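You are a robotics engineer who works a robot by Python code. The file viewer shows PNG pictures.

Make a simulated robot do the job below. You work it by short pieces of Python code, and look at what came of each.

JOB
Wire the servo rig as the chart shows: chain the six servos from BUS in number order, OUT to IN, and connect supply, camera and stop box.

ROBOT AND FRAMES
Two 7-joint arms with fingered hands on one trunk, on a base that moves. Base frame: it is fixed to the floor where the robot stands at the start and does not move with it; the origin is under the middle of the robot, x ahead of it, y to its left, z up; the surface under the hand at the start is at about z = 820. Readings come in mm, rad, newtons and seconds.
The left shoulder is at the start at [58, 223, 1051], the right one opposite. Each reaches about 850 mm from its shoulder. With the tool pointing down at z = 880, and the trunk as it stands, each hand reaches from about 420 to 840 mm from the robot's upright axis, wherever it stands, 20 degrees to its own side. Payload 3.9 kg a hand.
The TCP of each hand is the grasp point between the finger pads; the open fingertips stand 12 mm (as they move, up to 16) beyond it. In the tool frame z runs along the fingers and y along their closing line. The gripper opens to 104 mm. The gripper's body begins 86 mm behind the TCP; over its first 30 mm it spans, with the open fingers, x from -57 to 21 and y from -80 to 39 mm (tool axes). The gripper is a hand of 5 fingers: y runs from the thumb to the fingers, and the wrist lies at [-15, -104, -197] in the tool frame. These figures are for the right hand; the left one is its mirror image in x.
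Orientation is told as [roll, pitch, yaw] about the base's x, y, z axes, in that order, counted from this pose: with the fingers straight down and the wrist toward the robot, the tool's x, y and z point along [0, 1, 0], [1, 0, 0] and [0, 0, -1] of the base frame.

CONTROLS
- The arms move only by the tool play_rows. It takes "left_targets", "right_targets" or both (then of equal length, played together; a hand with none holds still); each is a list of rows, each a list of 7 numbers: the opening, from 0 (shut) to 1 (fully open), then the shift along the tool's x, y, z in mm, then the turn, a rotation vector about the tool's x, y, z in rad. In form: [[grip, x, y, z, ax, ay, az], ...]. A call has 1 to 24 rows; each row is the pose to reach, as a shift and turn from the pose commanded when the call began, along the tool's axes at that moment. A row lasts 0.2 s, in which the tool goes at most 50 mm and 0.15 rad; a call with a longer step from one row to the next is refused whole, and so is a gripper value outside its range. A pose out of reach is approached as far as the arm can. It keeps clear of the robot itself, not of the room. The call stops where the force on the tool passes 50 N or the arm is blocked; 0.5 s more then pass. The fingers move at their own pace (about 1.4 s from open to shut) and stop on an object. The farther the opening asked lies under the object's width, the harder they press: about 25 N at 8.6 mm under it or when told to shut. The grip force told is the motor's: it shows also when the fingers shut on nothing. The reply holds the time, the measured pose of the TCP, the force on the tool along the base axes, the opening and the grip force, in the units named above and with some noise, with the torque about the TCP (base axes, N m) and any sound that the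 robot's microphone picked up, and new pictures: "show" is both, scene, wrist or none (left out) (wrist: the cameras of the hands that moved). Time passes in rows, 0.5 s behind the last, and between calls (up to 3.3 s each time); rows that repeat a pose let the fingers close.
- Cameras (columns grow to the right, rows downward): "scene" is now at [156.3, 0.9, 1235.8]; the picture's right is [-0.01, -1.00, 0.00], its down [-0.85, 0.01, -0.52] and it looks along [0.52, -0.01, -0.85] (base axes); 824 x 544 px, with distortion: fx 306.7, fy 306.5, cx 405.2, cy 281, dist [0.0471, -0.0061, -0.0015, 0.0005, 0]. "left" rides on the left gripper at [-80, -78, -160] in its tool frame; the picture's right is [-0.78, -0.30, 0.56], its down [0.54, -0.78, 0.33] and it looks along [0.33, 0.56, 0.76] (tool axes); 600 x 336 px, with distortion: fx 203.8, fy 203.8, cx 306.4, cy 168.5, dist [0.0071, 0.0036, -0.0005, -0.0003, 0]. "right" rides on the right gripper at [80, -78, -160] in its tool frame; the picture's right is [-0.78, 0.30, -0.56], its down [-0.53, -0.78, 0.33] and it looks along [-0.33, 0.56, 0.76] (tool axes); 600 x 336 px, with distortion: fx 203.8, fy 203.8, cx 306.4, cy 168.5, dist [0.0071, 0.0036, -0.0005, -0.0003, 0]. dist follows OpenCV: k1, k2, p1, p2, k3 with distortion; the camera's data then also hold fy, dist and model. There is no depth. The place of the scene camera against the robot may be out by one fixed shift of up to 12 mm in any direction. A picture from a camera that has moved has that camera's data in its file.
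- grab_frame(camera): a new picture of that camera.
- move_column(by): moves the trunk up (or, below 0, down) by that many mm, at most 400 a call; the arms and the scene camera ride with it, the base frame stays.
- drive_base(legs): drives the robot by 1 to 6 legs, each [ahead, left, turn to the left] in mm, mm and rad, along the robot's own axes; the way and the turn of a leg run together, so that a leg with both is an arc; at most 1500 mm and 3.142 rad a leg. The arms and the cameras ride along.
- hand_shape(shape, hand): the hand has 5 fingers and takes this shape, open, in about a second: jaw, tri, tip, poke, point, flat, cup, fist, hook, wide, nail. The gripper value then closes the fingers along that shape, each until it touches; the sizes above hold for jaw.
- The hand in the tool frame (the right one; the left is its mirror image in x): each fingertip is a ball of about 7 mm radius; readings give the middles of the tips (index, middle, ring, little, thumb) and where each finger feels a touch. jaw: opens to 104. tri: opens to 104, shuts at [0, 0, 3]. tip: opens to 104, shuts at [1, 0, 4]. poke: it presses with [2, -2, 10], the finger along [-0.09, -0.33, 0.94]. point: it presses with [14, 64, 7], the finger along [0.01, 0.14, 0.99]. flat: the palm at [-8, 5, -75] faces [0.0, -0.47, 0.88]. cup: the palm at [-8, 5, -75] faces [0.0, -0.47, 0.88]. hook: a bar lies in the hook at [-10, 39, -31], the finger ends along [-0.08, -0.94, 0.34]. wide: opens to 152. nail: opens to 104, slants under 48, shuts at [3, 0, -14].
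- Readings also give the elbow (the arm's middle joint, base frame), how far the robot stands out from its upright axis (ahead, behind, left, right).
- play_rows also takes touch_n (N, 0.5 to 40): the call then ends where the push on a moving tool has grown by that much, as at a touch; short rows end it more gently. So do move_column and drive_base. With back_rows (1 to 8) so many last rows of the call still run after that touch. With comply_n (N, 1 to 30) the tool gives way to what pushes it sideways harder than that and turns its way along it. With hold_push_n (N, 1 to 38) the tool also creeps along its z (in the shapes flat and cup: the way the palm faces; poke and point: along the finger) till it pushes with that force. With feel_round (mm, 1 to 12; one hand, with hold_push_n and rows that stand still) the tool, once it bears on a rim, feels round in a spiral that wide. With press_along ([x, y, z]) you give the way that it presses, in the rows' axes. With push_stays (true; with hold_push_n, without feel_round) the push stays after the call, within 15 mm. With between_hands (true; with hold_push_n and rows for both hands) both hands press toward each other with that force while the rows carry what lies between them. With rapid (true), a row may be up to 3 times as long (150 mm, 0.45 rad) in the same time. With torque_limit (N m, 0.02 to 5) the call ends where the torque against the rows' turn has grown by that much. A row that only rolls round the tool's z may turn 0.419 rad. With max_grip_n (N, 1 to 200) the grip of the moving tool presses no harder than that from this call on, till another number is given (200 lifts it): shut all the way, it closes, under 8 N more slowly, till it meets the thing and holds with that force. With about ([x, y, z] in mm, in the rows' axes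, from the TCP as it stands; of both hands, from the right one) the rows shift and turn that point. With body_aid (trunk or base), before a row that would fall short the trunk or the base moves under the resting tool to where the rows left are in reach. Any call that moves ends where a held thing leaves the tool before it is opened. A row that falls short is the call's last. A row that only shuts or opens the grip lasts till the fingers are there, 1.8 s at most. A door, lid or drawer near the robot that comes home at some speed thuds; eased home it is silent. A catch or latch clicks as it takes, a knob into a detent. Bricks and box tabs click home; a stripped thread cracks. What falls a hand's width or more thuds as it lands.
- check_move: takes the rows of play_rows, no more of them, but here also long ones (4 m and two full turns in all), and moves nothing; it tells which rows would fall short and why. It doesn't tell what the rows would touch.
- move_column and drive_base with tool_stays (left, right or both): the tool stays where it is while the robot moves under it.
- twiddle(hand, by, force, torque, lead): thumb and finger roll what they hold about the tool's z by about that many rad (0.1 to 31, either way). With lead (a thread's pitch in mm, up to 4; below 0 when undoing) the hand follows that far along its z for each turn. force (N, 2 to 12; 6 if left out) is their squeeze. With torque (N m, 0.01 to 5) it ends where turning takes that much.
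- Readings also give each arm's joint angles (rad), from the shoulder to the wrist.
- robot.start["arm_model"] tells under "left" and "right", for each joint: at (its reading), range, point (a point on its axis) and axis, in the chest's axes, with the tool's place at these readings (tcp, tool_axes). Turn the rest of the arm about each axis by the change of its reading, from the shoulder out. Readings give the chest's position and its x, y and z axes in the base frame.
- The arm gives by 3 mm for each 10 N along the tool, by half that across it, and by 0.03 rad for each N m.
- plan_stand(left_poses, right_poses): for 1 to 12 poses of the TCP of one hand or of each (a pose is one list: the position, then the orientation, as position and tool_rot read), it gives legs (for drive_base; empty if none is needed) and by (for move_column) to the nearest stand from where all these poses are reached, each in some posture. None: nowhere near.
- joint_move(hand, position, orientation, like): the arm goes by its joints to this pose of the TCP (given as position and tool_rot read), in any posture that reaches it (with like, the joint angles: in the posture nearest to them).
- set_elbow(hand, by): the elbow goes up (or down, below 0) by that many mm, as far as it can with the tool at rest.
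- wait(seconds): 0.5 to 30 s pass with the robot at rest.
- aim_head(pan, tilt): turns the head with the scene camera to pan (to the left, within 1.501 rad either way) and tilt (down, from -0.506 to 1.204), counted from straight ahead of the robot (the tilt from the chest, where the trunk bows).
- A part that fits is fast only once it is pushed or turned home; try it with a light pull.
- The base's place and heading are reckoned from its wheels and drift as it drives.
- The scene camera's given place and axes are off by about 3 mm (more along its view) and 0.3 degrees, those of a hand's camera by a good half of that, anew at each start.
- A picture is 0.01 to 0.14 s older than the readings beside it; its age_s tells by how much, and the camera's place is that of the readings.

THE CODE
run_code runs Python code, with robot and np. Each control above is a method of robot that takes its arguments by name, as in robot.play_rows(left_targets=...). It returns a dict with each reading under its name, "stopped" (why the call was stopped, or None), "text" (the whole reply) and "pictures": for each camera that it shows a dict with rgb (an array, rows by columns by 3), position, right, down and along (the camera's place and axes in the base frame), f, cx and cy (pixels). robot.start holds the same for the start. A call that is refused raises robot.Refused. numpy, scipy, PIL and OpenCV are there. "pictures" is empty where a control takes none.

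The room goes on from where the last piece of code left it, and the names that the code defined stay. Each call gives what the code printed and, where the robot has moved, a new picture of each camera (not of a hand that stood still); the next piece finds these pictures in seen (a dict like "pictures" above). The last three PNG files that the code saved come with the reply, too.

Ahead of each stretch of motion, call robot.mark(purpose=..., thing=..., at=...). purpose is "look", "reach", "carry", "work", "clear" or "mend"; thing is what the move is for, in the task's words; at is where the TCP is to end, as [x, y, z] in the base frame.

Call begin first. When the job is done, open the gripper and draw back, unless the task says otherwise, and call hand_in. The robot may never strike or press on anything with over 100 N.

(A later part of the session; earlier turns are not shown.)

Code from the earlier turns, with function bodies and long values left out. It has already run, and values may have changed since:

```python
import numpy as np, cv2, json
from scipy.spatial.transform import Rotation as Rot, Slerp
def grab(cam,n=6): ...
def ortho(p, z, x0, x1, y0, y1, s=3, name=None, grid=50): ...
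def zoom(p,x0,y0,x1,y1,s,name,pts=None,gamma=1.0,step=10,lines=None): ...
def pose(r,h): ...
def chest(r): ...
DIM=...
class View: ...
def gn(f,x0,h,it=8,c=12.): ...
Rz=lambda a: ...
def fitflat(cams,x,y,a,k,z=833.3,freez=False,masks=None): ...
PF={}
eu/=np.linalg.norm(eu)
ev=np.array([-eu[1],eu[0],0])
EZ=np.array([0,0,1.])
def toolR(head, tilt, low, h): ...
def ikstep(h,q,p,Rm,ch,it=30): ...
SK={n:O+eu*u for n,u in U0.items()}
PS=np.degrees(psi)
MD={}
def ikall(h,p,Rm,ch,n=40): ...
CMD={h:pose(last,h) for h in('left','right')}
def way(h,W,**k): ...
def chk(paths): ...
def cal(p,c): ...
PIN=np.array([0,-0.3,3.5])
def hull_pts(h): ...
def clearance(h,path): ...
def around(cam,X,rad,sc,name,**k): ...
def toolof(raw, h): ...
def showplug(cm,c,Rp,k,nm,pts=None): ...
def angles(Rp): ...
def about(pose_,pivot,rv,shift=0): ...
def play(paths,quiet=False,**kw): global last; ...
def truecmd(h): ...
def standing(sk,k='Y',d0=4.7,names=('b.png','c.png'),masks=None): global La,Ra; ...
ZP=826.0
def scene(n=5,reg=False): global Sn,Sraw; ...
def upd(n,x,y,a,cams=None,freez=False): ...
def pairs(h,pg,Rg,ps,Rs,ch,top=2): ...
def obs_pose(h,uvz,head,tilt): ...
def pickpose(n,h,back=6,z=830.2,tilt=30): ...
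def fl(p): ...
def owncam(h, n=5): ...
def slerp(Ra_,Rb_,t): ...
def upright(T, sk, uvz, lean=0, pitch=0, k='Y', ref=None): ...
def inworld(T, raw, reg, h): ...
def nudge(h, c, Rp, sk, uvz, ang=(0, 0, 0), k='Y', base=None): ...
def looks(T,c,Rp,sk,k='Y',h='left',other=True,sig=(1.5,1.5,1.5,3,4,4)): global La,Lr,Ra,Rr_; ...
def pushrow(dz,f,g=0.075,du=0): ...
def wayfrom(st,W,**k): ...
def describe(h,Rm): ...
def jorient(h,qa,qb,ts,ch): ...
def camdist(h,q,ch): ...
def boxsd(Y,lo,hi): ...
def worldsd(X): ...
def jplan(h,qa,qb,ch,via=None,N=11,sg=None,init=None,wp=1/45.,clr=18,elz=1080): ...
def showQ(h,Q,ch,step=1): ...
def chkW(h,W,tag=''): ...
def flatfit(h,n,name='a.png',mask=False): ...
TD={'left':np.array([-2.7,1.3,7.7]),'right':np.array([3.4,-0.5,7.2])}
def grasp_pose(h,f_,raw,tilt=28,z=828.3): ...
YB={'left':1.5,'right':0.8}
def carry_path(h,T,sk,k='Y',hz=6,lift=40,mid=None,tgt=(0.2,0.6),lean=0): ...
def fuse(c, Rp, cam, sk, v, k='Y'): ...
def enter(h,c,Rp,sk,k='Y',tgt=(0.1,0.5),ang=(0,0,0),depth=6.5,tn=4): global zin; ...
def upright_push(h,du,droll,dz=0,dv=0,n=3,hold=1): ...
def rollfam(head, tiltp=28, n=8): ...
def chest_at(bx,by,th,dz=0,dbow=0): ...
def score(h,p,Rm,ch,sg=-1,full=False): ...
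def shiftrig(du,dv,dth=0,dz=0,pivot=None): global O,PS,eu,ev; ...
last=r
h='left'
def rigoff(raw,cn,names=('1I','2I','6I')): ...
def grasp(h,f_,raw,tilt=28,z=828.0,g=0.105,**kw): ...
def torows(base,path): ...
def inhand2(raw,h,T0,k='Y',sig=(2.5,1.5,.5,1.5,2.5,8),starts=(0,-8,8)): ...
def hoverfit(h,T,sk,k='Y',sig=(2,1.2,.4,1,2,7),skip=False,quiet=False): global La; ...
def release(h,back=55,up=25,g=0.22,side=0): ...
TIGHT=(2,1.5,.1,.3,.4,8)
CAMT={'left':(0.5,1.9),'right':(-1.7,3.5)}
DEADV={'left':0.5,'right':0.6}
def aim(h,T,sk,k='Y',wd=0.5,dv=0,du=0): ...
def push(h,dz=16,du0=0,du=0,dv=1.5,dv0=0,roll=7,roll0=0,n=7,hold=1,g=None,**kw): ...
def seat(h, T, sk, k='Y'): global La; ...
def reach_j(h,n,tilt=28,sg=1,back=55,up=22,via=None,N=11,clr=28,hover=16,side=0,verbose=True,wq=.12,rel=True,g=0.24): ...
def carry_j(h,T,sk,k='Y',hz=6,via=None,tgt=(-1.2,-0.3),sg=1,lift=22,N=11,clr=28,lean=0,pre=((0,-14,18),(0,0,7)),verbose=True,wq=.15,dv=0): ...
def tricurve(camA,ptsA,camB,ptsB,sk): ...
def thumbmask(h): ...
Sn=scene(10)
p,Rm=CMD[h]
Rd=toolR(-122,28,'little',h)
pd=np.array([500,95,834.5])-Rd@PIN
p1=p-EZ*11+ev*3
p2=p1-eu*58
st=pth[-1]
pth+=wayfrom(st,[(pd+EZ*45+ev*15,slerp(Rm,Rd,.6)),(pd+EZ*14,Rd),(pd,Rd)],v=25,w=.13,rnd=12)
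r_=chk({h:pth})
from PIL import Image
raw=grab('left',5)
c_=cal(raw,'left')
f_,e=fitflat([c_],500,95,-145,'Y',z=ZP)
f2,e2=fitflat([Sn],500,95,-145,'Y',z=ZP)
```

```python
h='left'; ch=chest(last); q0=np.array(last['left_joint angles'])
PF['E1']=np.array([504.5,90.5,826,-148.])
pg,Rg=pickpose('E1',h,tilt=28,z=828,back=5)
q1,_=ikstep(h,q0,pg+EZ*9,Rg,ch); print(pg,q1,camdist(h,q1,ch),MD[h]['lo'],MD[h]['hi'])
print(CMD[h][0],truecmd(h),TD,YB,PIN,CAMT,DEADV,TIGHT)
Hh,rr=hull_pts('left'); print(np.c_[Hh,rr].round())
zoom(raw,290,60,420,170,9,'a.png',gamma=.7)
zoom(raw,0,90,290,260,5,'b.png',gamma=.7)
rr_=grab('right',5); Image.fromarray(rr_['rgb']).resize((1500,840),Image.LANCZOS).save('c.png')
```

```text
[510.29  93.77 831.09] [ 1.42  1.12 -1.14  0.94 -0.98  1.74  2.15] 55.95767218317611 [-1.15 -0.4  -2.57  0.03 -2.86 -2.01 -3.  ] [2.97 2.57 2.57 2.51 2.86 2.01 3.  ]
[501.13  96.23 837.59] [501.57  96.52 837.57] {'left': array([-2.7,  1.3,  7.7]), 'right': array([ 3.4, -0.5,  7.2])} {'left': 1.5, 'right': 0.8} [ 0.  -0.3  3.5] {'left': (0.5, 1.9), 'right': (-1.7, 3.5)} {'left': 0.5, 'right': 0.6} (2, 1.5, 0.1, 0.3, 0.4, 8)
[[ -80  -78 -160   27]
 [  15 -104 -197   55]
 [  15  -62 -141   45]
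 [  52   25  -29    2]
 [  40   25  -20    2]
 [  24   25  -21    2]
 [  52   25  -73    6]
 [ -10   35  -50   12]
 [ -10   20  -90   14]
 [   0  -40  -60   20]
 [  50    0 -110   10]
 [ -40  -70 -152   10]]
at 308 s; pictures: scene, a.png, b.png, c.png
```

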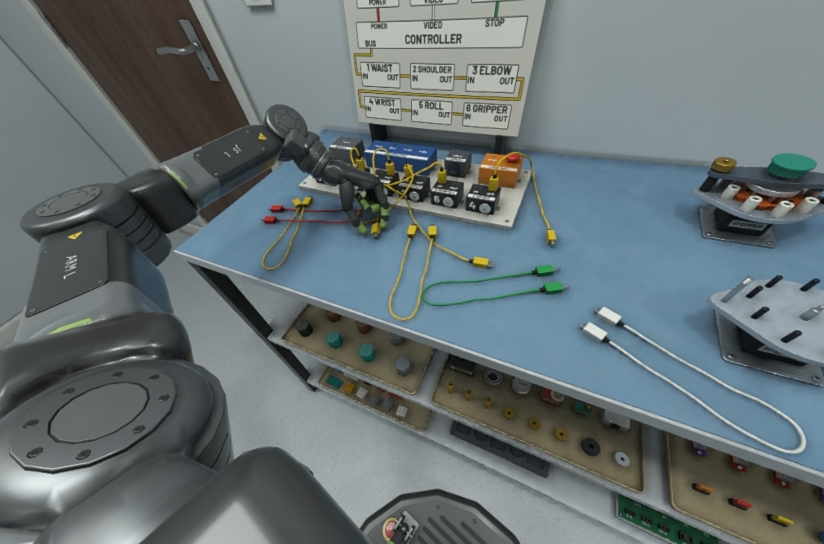

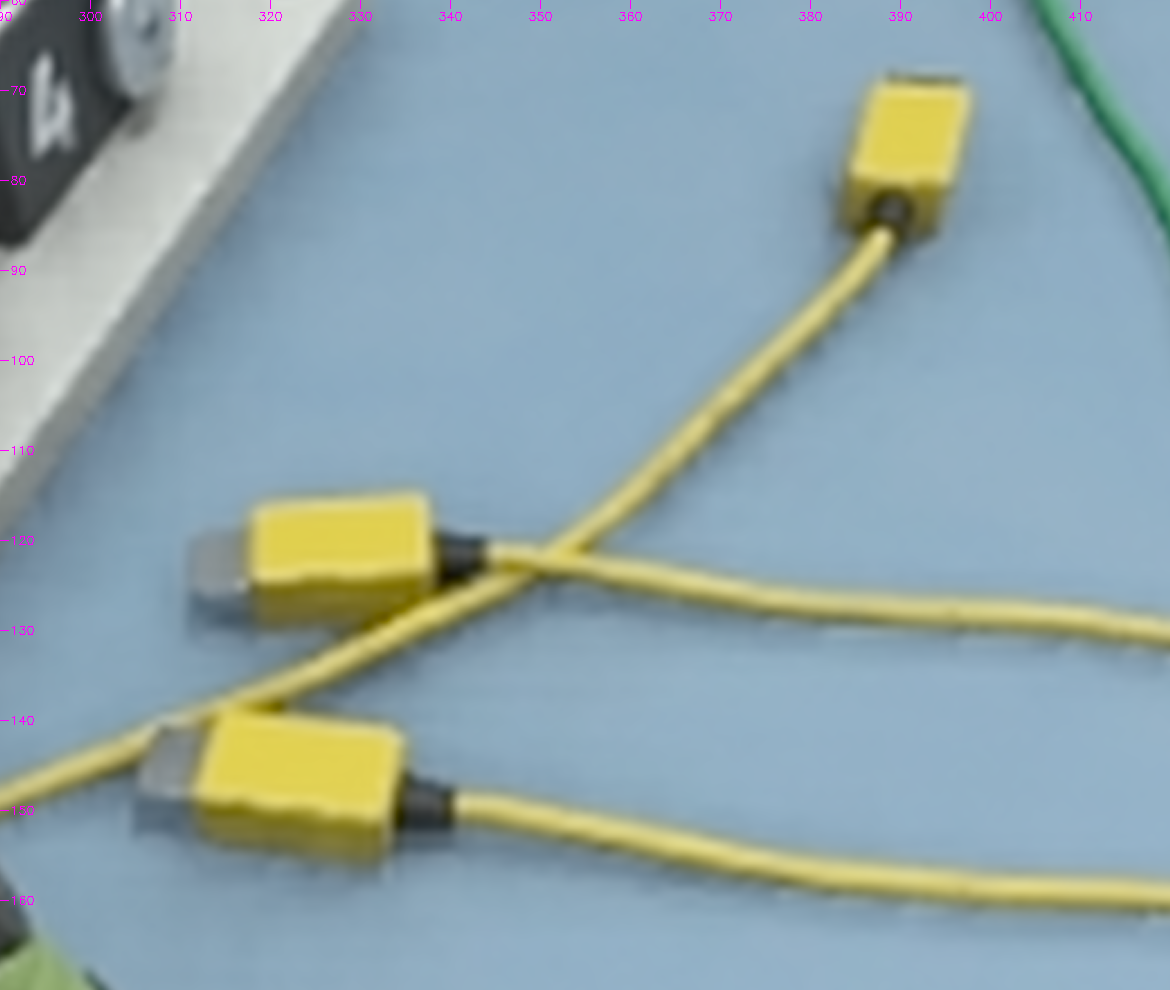

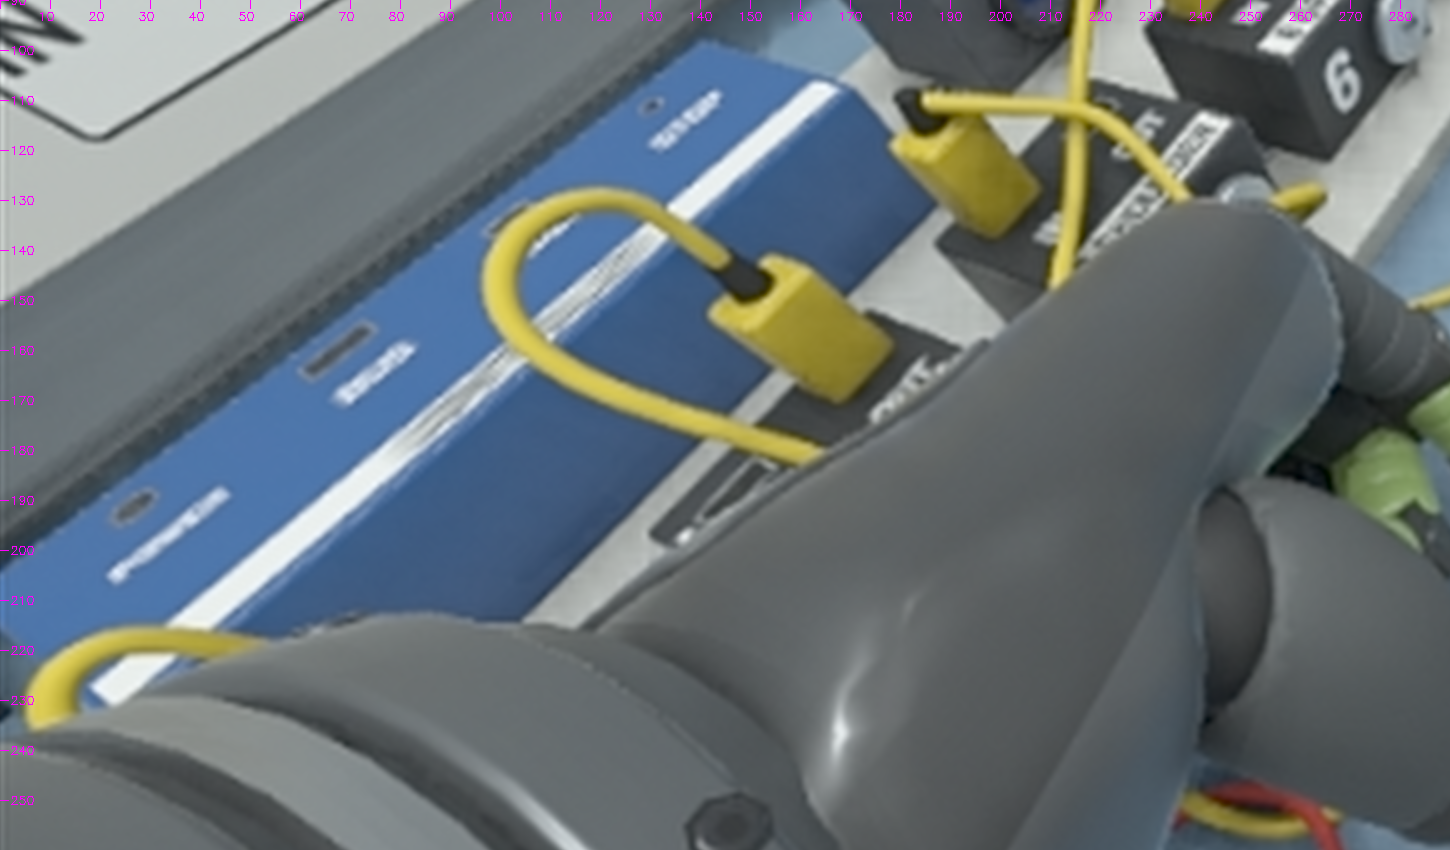

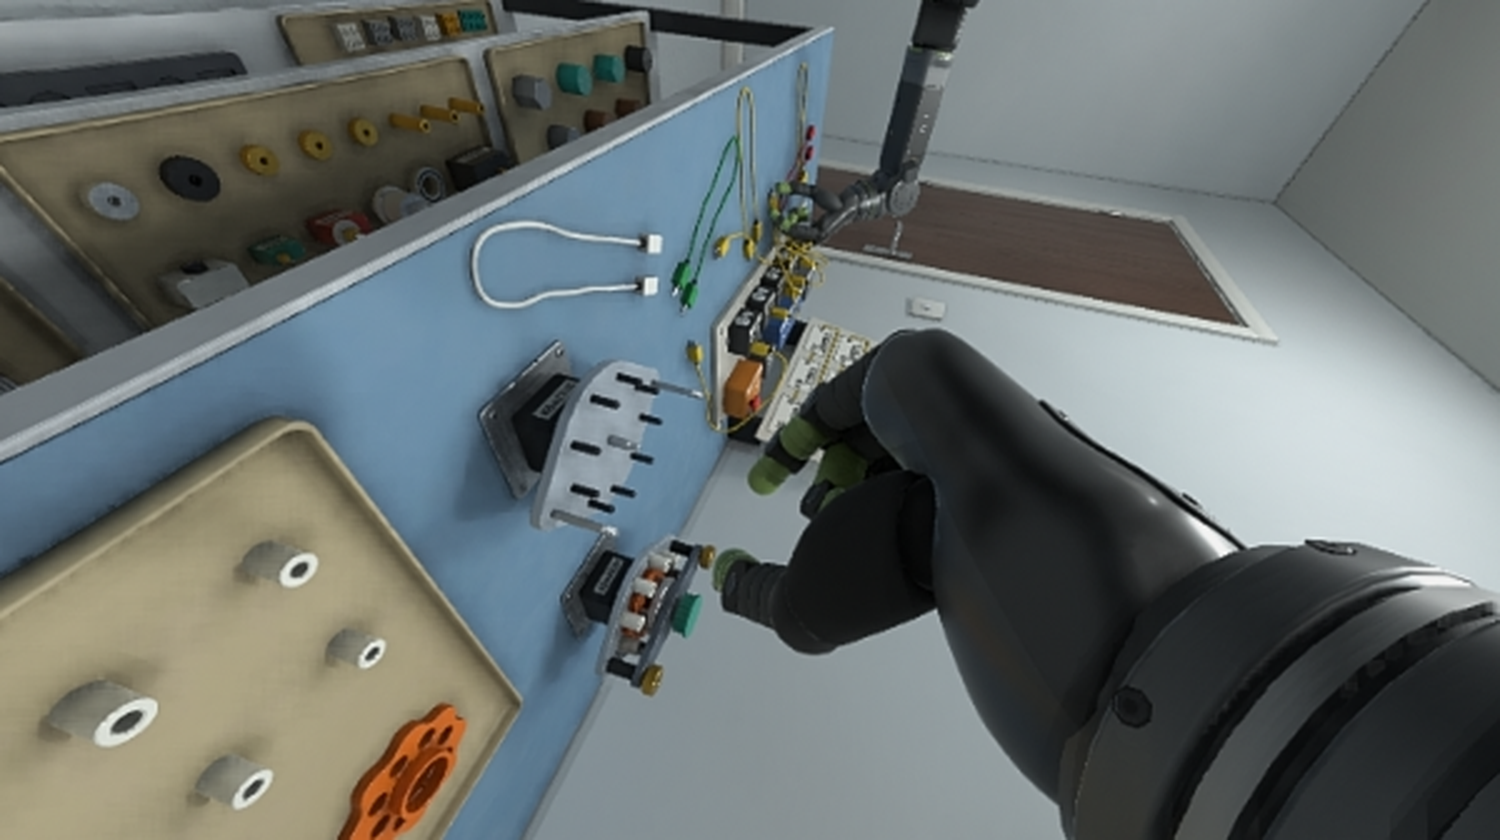

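```python
for hd in(-148,-142,-136):
  for tilt in(28,22):
    PF['E1'][3]=hd; pg,Rg=pickpose('E1',h,tilt=tilt,z=828,back=5)
    q1,_=ikstep(h,q0,pg+EZ*9,Rg,ch); print(hd,tilt,'step',q1,round(camdist(h,q1,ch)))
    S_=[s for s in ikall(h,pg+EZ*9,Rg,ch,80) if s[0][5]>0 and s[2][2]>940]
    S_.sort(key=lambda s:s[2][2])
    for s in S_[::max(1,len(S_)//5)]: print('   ',s[0],round(s[1],2),s[2].round(),round(camdist(h,s[0],ch)))
PF['E1'][3]=-148
```

```text
-148 28 step [ 1.42  1.12 -1.14  0.94 -0.98  1.74  2.15] 56
    [ 1.1   0.94 -0.36  0.94 -1.45  1.99  2.25] 0.02 [270. 127. 943.] 55
    [ 1.41  1.12 -1.14  0.94 -0.98  1.74  2.16] 0.26 [ 254.  153. 1004.] 56
    [ 1.84  1.13 -1.92  0.94 -0.62  1.6   2.02] 0.41 [ 258.  154. 1057.] 54
    [-1.06  2.08  0.75  0.94 -0.35  1.53  1.89] 0.09 [ 269.  145. 1091.] 52
    [2.04 0.39 2.31 0.94 1.16 1.83 1.22] 0.18 [ 389.    5. 1122.] 32
    [-0.95  2.56 -0.42  0.94  0.71  1.63  1.37] 0.0 [ 352.   52. 1148.] 39
-148 22 step [ 1.39  1.19 -1.13  1.08 -1.    1.64  2.15] 61
    [ 1.03  1.01 -0.36  1.08 -1.41  1.89  2.25] 0.12 [249. 139. 943.] 58
    [ 1.44  1.2  -1.2   1.08 -0.97  1.62  2.14] 0.39 [ 233.  164. 1014.] 61
    [ 1.97  1.19 -2.05  1.08 -0.63  1.47  1.99] 0.52 [ 238.  163. 1070.] 62
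    [ 2.19  1.12 -2.44  1.08 -0.43  1.41  1.89] 0.13 [ 247.  155. 1100.] 62
    [-0.79  2.19  0.23  1.08 -0.06  1.36  1.69] 0.36 [ 271.  130. 1142.] 60
    [-0.84  2.56 -0.42  1.08  0.66  1.48  1.3 ] 0.0 [ 340.   52. 1175.] 54
-142 28 step [ 1.39  1.18 -1.14  1.01 -0.95  1.65  2.24] 66
    [ 1.03  1.   -0.36  1.01 -1.38  1.89  2.34] 0.12 [252. 138. 942.] 65
    [ 1.42  1.19 -1.2   1.01 -0.92  1.64  2.23] 0.37 [ 237.  162. 1010.] 66
    [ 1.94  1.18 -2.05  1.01 -0.56  1.49  2.07] 0.51 [ 243.  161. 1066.] 65
    [1.94 0.3  2.05 1.01 1.47 1.94 1.22] 0.06 [ 405.  -20. 1097.] 28
    [-0.84  2.22  0.16  1.01  0.08  1.41  1.74] 0.31 [ 282.  124. 1138.] 57
-142 22 step [ 1.37  1.25 -1.12  1.14 -0.98  1.55  2.23] 71
    [ 0.97  1.07 -0.36  1.14 -1.35  1.79  2.34] 0.22 [232. 149. 945.] 68
    [ 1.42  1.25 -1.2   1.14 -0.95  1.53  2.22] 0.47 [ 217.  171. 1016.] 71
    [ 1.99  1.24 -2.05  1.14 -0.65  1.39  2.09] 0.52 [ 222.  170. 1069.] 72
    [-0.94  1.96  0.75  1.14 -0.48  1.34  2.  ] 0.21 [ 229.  164. 1094.] 71
    [2.07 0.3  2.18 1.14 1.32 1.76 1.12] 0.25 [ 397.  -22. 1137.] 45
    [-0.73  2.41 -0.23  1.14  0.42  1.32  1.48] 0.16 [ 302.   89. 1180.] 63
-136 28 step [ 1.36  1.24 -1.13  1.09 -0.92  1.55  2.32] 76
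    [ 0.96  1.06 -0.36  1.09 -1.32  1.78  2.43] 0.22 [232. 149. 944.] 75
    [ 1.4   1.24 -1.2   1.09 -0.9   1.54  2.31] 0.47 [ 219.  170. 1013.] 76
    [ 1.96  1.23 -2.05  1.09 -0.58  1.41  2.16] 0.52 [ 225.  169. 1065.] 74
    [1.92 0.27 1.98 1.09 1.58 1.95 1.25] 0.06 [ 409.  -28. 1093.] 25
    [-0.78  2.14  0.23  1.09 -0.02  1.32  1.87] 0.37 [ 259.  140. 1135.] 68
    [-0.8   2.43 -0.29  1.09  0.56  1.4   1.55] 0.13 [ 314.   83. 1170.] 57
-136 22 step [ 1.35  1.3  -1.13  1.21 -0.96  1.46  2.32] 80
    [ 0.88  1.1  -0.29  1.21 -1.35  1.71  2.43] 0.3 [216. 155. 943.] 77
    [ 1.4   1.3  -1.2   1.21 -0.94  1.44  2.31] 0.56 [ 202.  177. 1019.] 80
    [-1.11  1.85  1.07  1.21 -0.66  1.31  2.18] 0.04 [ 206.  176. 1068.] 80
    [1.92 0.2  1.92 1.21 1.64 1.92 1.14] 0.08 [ 415.  -49. 1097.] 36
    [2.15 0.33 2.24 1.21 1.27 1.66 1.17] 0.32 [ 387.  -14. 1155.] 48
    [-0.73  2.51 -0.42  1.21  0.67  1.32  1.4 ] 0.05 [ 317.   65. 1194.] 66
at 308 s; pictures: none, as the robot has not moved
```

```python
Rup=toolR(PS,62,'index','left')
tests={'E1':pickpose('E1',h,tilt=27,z=828,back=5)}
PF['F2']=np.array([655,-205,826,-150.]); PF['E2']=np.array([543,-132,826,-80.])
for n in('F2','E2','D2','G1','G2'): tests[n]=pickpose(n,h,tilt=27,z=828,back=5)
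for s in('1I','5I','4I','BUS','cS','stop','2O'): tests[s]=(SK[s]+EZ*28-ev*4,Rup)
for dz in(0,80,150):
    ch2=(ch[0]+EZ*dz,ch[1]); print('dz',dz)
    for n,(p,Rm) in tests.items():
        S_=[s for s in ikall(h,p,Rm,ch2,80) if s[0][5]>0 and s[2][2]>960 and s[0][1]<2.1]
        if not S_: print('  ',n,'none'); continue
        s=max(S_,key=lambda s:min(s[1],.5)-.002*abs(s[2][2]-1020-dz)); print('  ',n,s[0],round(s[1],2),s[2].round(),round(camdist(h,s[0],ch2)))
```

```text
dz 0
   E1 [ 1.9   1.13 -2.05  0.95 -0.56  1.55  1.97] 0.46 [ 258.  154. 1063.] 55
   F2 [ 1.65  0.47 -1.53  0.73 -0.85  1.36  2.4 ] 0.6 [ 401.   -2. 1020.] 88
   E2 [ 1.44  1.28 -1.4   2.15 -2.16  0.86 -1.76] 0.36 [ 210.  174. 1017.] 106
   D2 [ 2.12  0.7  -2.24  1.84 -1.81  1.76  0.14] 0.25 [ 348.   65. 1133.] 105
   G1 [ 1.62  0.75 -1.59  2.13 -2.48  1.55 -0.83] 0.38 [ 352.   75. 1015.] 106
   G2 [ 1.66  0.69 -1.66  2.2  -2.47  1.62 -0.72] 0.31 [ 366.   58. 1025.] 106
   1I [ 0.88  1.47 -0.75  1.14 -0.51  0.86  0.57] 1.1 [ 143.  190. 1021.] 106
   5I [ 0.74  1.47 -0.62  1.41 -0.66  0.64  0.76] 1.09 [ 138.  190. 1019.] 106
   4I [ 1.48  1.23 -1.4   1.81 -1.97  0.35  2.2 ] 0.71 [ 227.  168. 1018.] 106
   BUS [ 1.55  1.08 -1.33  0.69 -0.58  0.91  0.59] 0.66 [ 270.  146. 1018.] 105
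   cS [ 1.56  1.11 -1.4   1.01 -0.67  0.65  0.78] 0.97 [ 262.  150. 1020.] 106
   stop [ 1.6   0.95 -1.46  1.27 -1.28  0.38  1.48] 1.1 [ 307.  120. 1019.] 106
   2O [ 1.18  1.42 -1.07  1.66 -1.06  0.4   1.23] 0.85 [ 163.  187. 1019.] 106
dz 80
   E1 [ 1.6   1.08 -1.85  0.85 -0.59  1.49  1.86] 0.52 [ 270.  146. 1098.] 55
   F2 [ 1.66  0.38 -2.05  0.6  -0.35  1.23  2.13] 0.52 [ 411.  -30. 1093.] 83
   E2 [ 1.55  1.23 -1.79  2.07 -2.45  0.64 -1.53] 0.41 [ 226.  168. 1098.] 106
   D2 [ 1.92  0.67 -2.24  1.77 -1.93  1.68  0.21] 0.32 [ 366.   57. 1163.] 105
   G1 [ 1.66  0.69 -1.92  2.05 -2.62  1.37 -0.62] 0.24 [ 364.   61. 1100.] 106
   G2 [ 1.7   0.62 -1.98  2.12 -2.61  1.45 -0.5 ] 0.25 [ 379.   41. 1108.] 106
   1I [ 1.28  1.42 -1.46  1.05 -0.09  0.8   0.2 ] 1.02 [ 162.  187. 1099.] 106
   5I [ 1.23  1.45 -1.4   1.34 -0.17  0.55  0.29] 1.12 [ 156.  188. 1101.] 106
   4I [ 1.34  1.18 -1.46  1.74 -2.32  0.18  2.47] 0.54 [ 233.  162. 1074.] 106
   BUS [ 1.64  0.98 -2.05  0.56  0.23  0.89  0.18] 0.52 [ 296.  129. 1098.] 106
   cS [ 1.63  1.05 -1.85  0.92 -0.01  0.58  0.29] 0.71 [ 280.  140. 1102.] 106
   stop [ 1.63  0.9  -1.79  1.2  -0.43  0.17  0.73] 0.78 [ 318.  110. 1098.] 106
   2O [ 1.42  1.38 -1.59  1.59 -0.34  0.23  0.49] 0.92 [ 179.  183. 1101.] 106
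dz 150
   E1 [ 1.5   0.95 -2.05  0.66 -0.37  1.44  1.67] 0.52 [ 299.  121. 1139.] 53
   F2 none
   E2 [ 0.89  1.14 -1.2   1.95 -2.56  0.65 -1.69] 0.3 [ 208.  155. 1086.] 106
   D2 [ 1.71  0.65 -2.18  1.66 -2.06  1.64  0.24] 0.37 [ 372.   50. 1177.] 105
   G1 [ 1.68  0.58 -2.18  1.93 -2.72  1.24 -0.39] 0.14 [ 384.   31. 1168.] 106
   G2 [ 1.71  0.48 -2.24  2.   -2.71  1.31 -0.27] 0.16 [ 398.    5. 1176.] 106
   1I [ 1.49  1.29 -2.05  0.9   0.41  0.87 -0.15] 0.52 [ 203.  176. 1162.] 106
   5I [ 1.52  1.33 -1.98  1.21  0.4   0.6  -0.2 ] 0.58 [ 192.  180. 1169.] 106
   4I [ 1.62  1.07 -2.05  1.62  2.03  0.22 -1.77] 0.52 [ 271.  145. 1168.] 106
   BUS none
   cS [ 1.55  0.93 -2.05  0.75  0.43  0.66 -0.03] 0.52 [ 306.  118. 1147.] 106
   stop [ 1.62  0.79 -2.05  1.07  0.8   0.25 -0.38] 0.52 [ 340.   87. 1158.] 106
   2O [ 1.56  1.27 -1.98  1.48  0.68  0.3  -0.49] 0.58 [ 212.  173. 1169.] 106
at 308 s; pictures: none, as the robot has not moved
```

```python
pm,Rm=pose(last,h); pt,Rt=toolof(raw,h); FT=np.array(last['left_fingertips']); Wt=pt+FT@Rt.T
# 6-dof fit with both cameras
def mk6(v): return np.array(v[:3]),Rz(v[3])@Rot.from_rotvec([v[4],0,0]).as_matrix()@Rot.from_rotvec([0,v[5],0]).as_matrix(),DIM['Y']
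for r0 in(.35,):
    v=np.array([505,91,828,np.radians(-148),r0,0.])
    for rep in range(3):
        V=[View(c,*mk6(v)) for c in(c_,Sn)]
        v,e=gn(lambda v:np.concatenate([w.res(*mk6(v)) for w in V]),v,[.4,.4,.4,.03,.03,.03])
    print(v[:3],np.degrees(v[3:]),e)
c,Rp,_=mk6(v); showplug(c_,c,Rp,'Y','a.png'); showplug(Sn,c,Rp,'Y','b.png')
Rf=Rz(v[3]); print('index',Rf.T@(Wt[0]-c),Wt[0],'thumb',Rf.T@(Wt[4]-c),Wt[4])
```

```text
[505.56  90.42 827.14] [-147.8    10.56    2.03] 9.051457349724503
index [-7.02 11.93  7.23] [517.85  84.07 834.37] thumb [  9.88 -25.44   8.38] [483.64 106.68 835.52]
at 308 s; pictures: a.png, b.png
```

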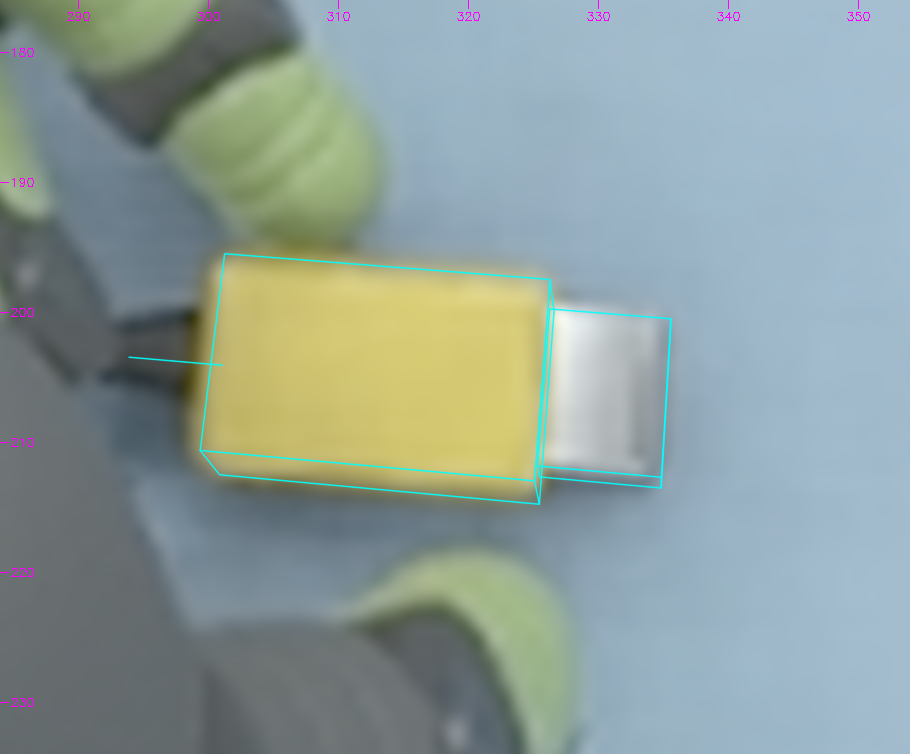

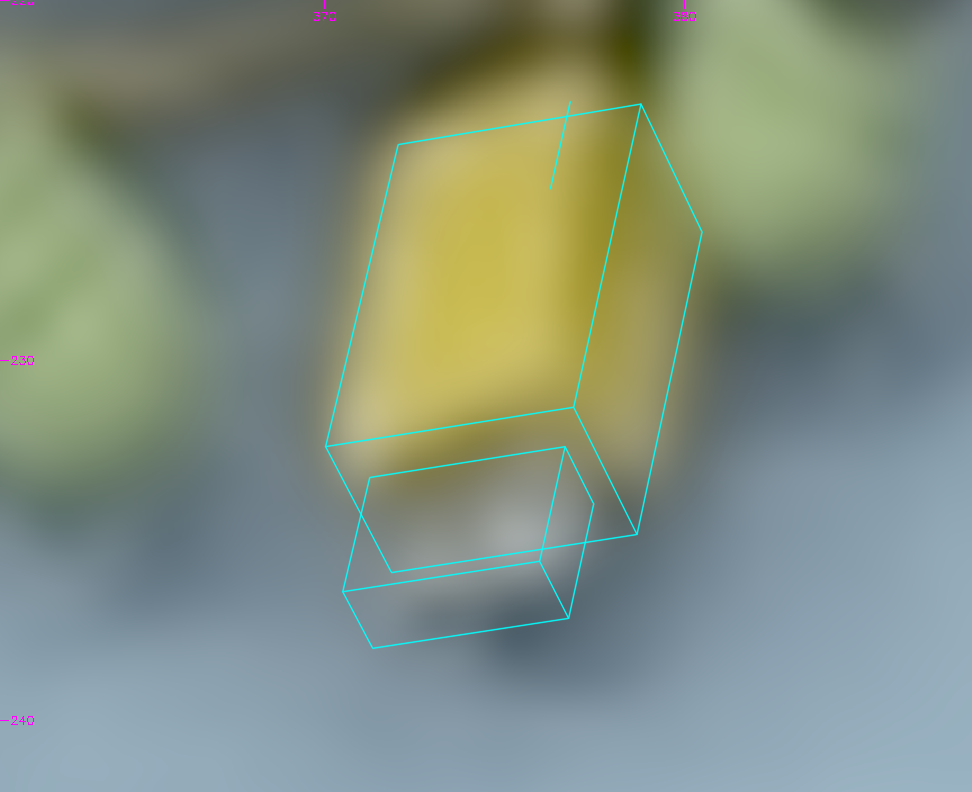

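```python
CMD[h]=(truecmd(h),CMD[h][1])
th=CMD[h][0]+CMD[h][1]@FT[4]
def nud(dx,dy,dz,yaw): 
    p,R_=about(CMD[h],th,EZ*np.radians(yaw),Rf@np.array([dx,dy,dz])); return (p,R_,0.25)
rows=[nud(1,5,-2.5,-2),nud(1.5,10,-5.2,-4),nud(1.5,13,-5.2,-5),nud(1.5,15.5,-5.2,-6),nud(1.5,18,-5.2,-7),nud(0,14,-2,-7),nud(-4,9,3,-7)]
robot.mark(purpose='mend',thing='yellow lead plug (turn it flat for the new grip)',at=rows[-1][0].tolist())
play({h:rows},max_grip_n=13)
PF['E1']=np.array([507,88,826,-132.]); f_,T,raw=flatfit(h,'E1')
```

```text
t 309.3 stopped None
  left [508.3  88.  841.9] dcmd [-0.04 -0.89  1.33] drot [-0.17 -0.09  0.1 ] F [0.8, 0.1, -0.1] T [0.0, 0.02, -0.01] w 24.5 gf 0.1 q [ 1.32  1.32 -1.13  1.22 -0.9   1.41  2.44] 
    tips [0.5, 19.9, 4.3] [0.6, -21.1, 2.8]
   left joints allow a turn about the tool's z of [0.698, -0.349]
E1 hand cam [ 513.8    82.88  826.   -162.42] 9.5 was [ 507.   88.  826. -132.] tag-reading [ 1.09 -0.36 -1.24]
T [ 6.06  6.39 13.39] yaw -31.5
at 309 s; pictures: scene, left, a.png
```

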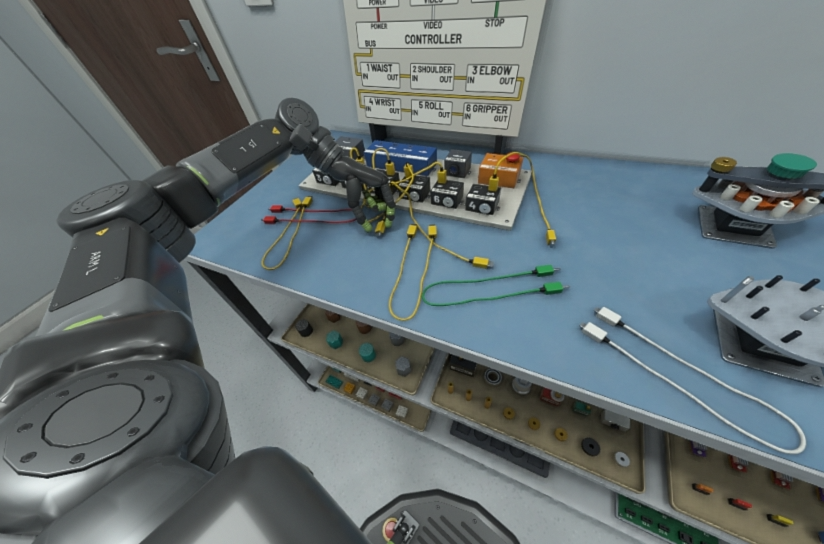

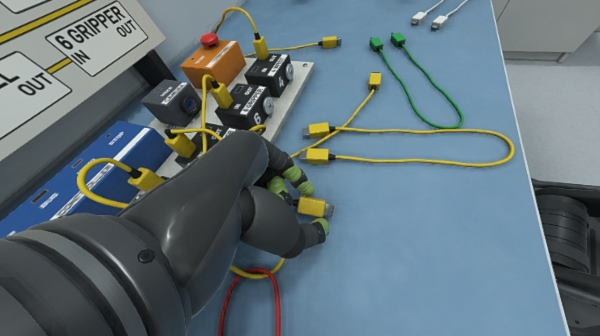

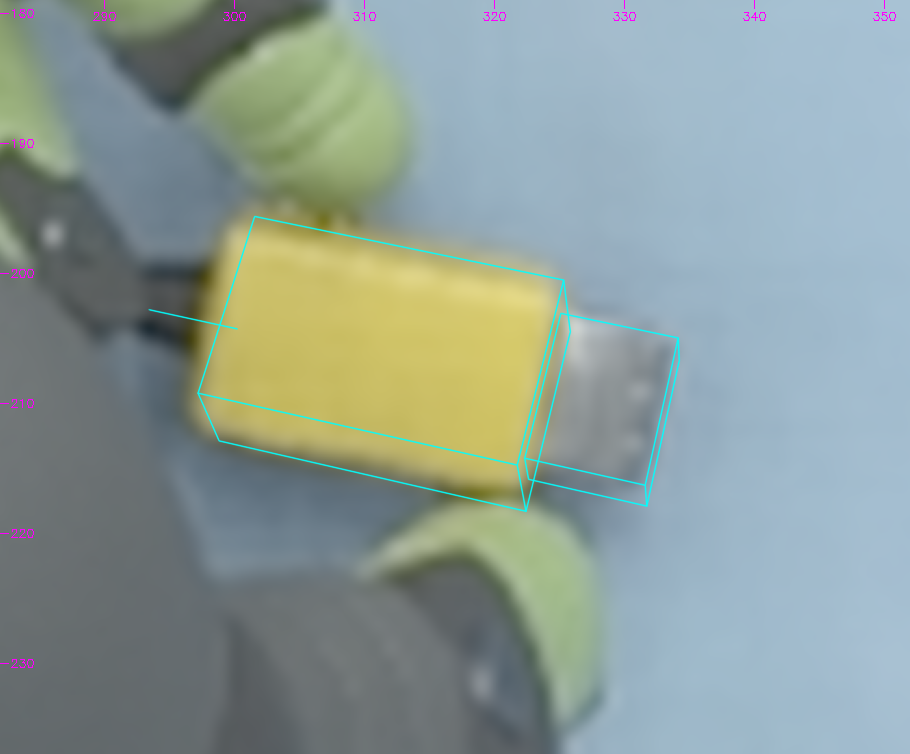

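```python
scene(8)
zoom(Sraw,345,165,425,245,14,'c.png',gamma=.6)
rr_=grab('right',8); cr=cal(rr_,'right'); around(cr,np.array([540,100,850]),22,20,'b.png',gamma=.6)
c_=cal(raw,h); zoom(raw,220,110,350,290,6,'a.png',gamma=.6)
```

```text
at 309 s; pictures: c.png, b.png, a.png
```

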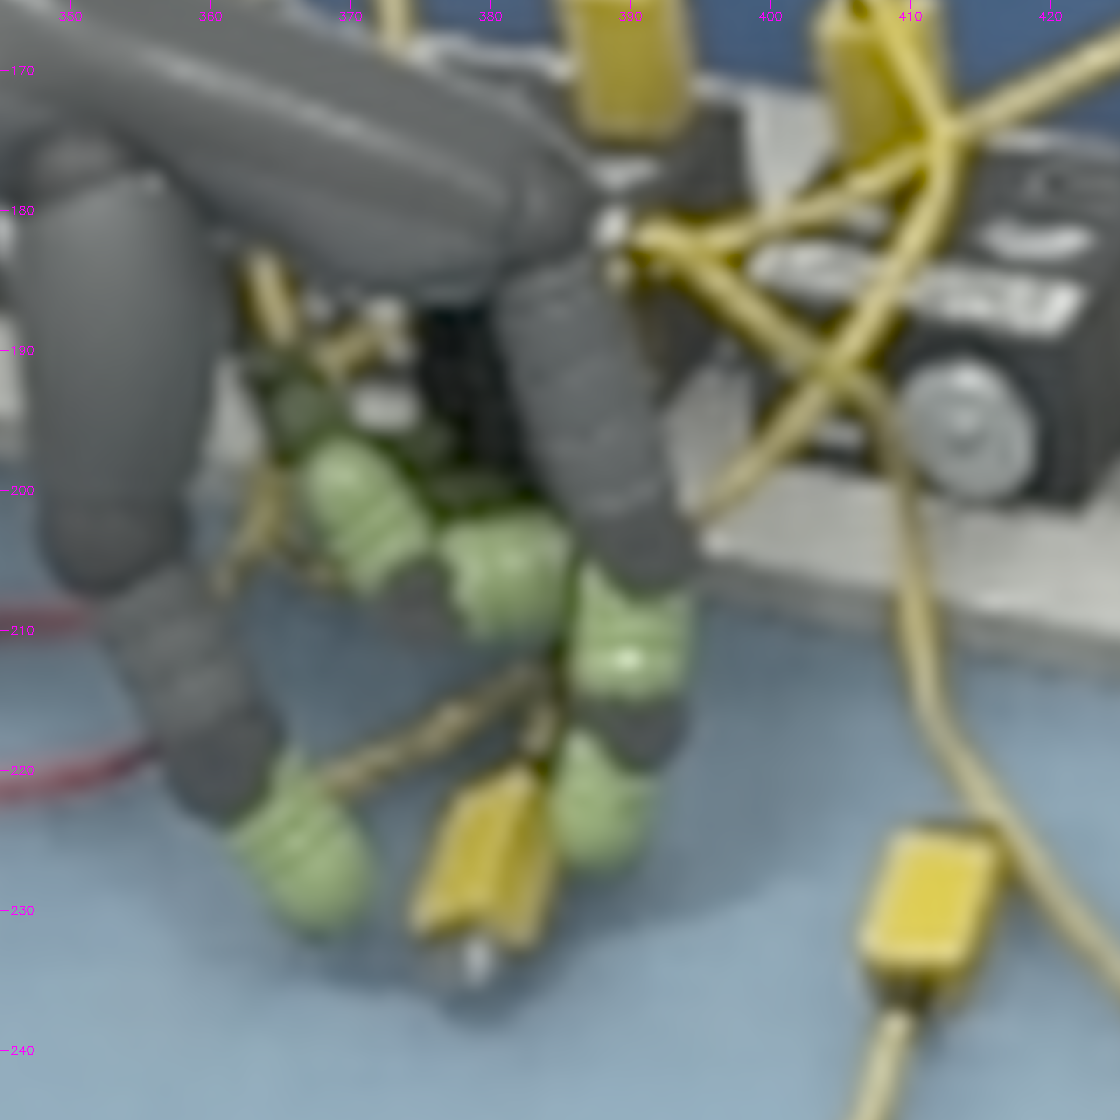

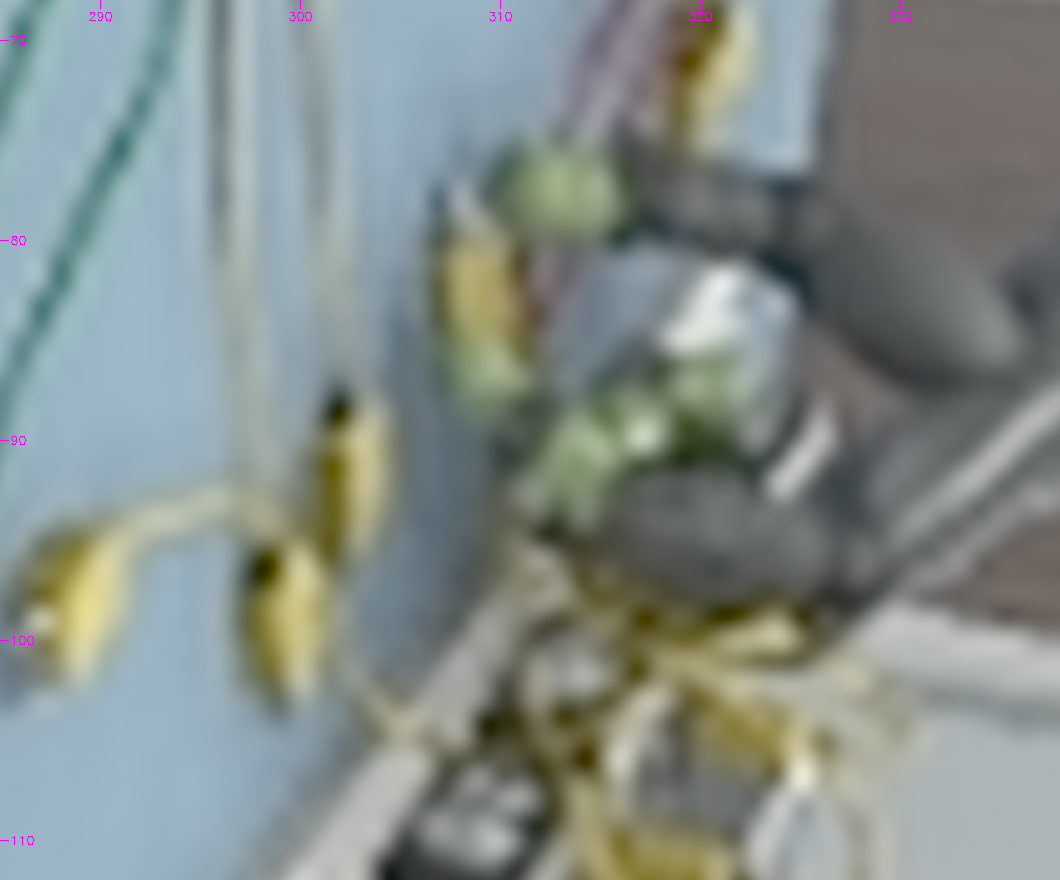

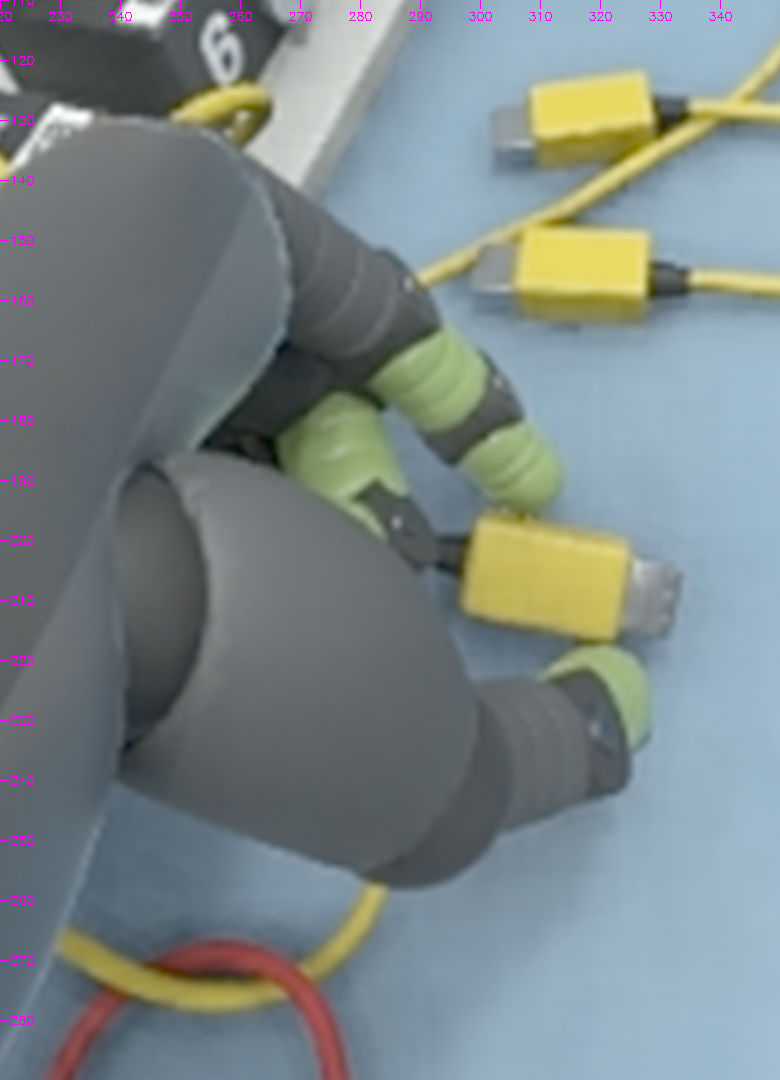

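```python
CMD[h]=(truecmd(h),CMD[h][1]); p0,R0_=CMD[h]
W=[(p0+EZ*14+Rf@[0,4,0],R0_,0.26),(p0+EZ*45-ev*22-eu*0,toolR(-122,22,'little',h),0.26)]
pth=way(h,W,v=18,w=.1,rnd=8)
robot.mark(purpose='clear',thing='yellow lead plug',at=W[-1][0].tolist())
play({h:pth})
scene(6); zoom(Sraw,335,140,445,250,10,'c.png',gamma=.6)
raw=grab(h,5); zoom(raw,100,60,420,300,4,'a.png',gamma=.6,step=20)
```

```text
t 310.8 stopped None
  left [486.9  83.8 885.8] dcmd [0.14 0.46 0.04] drot [-0.01  0.21 -0.14] F [1.1, 1.2, -0.2] T [0.04, 0.0, 0.01] w 25.8 gf 0.0 q [ 1.36  1.49 -1.1   1.5  -0.96  1.29  2.64] 
    tips [-0.7, 20.8, 4.1] [0.6, -21.1, 2.8]
   left joints allow a turn about the tool's z of [1.047, -0.175]
at 311 s; pictures: scene, left, c.png, a.png
```

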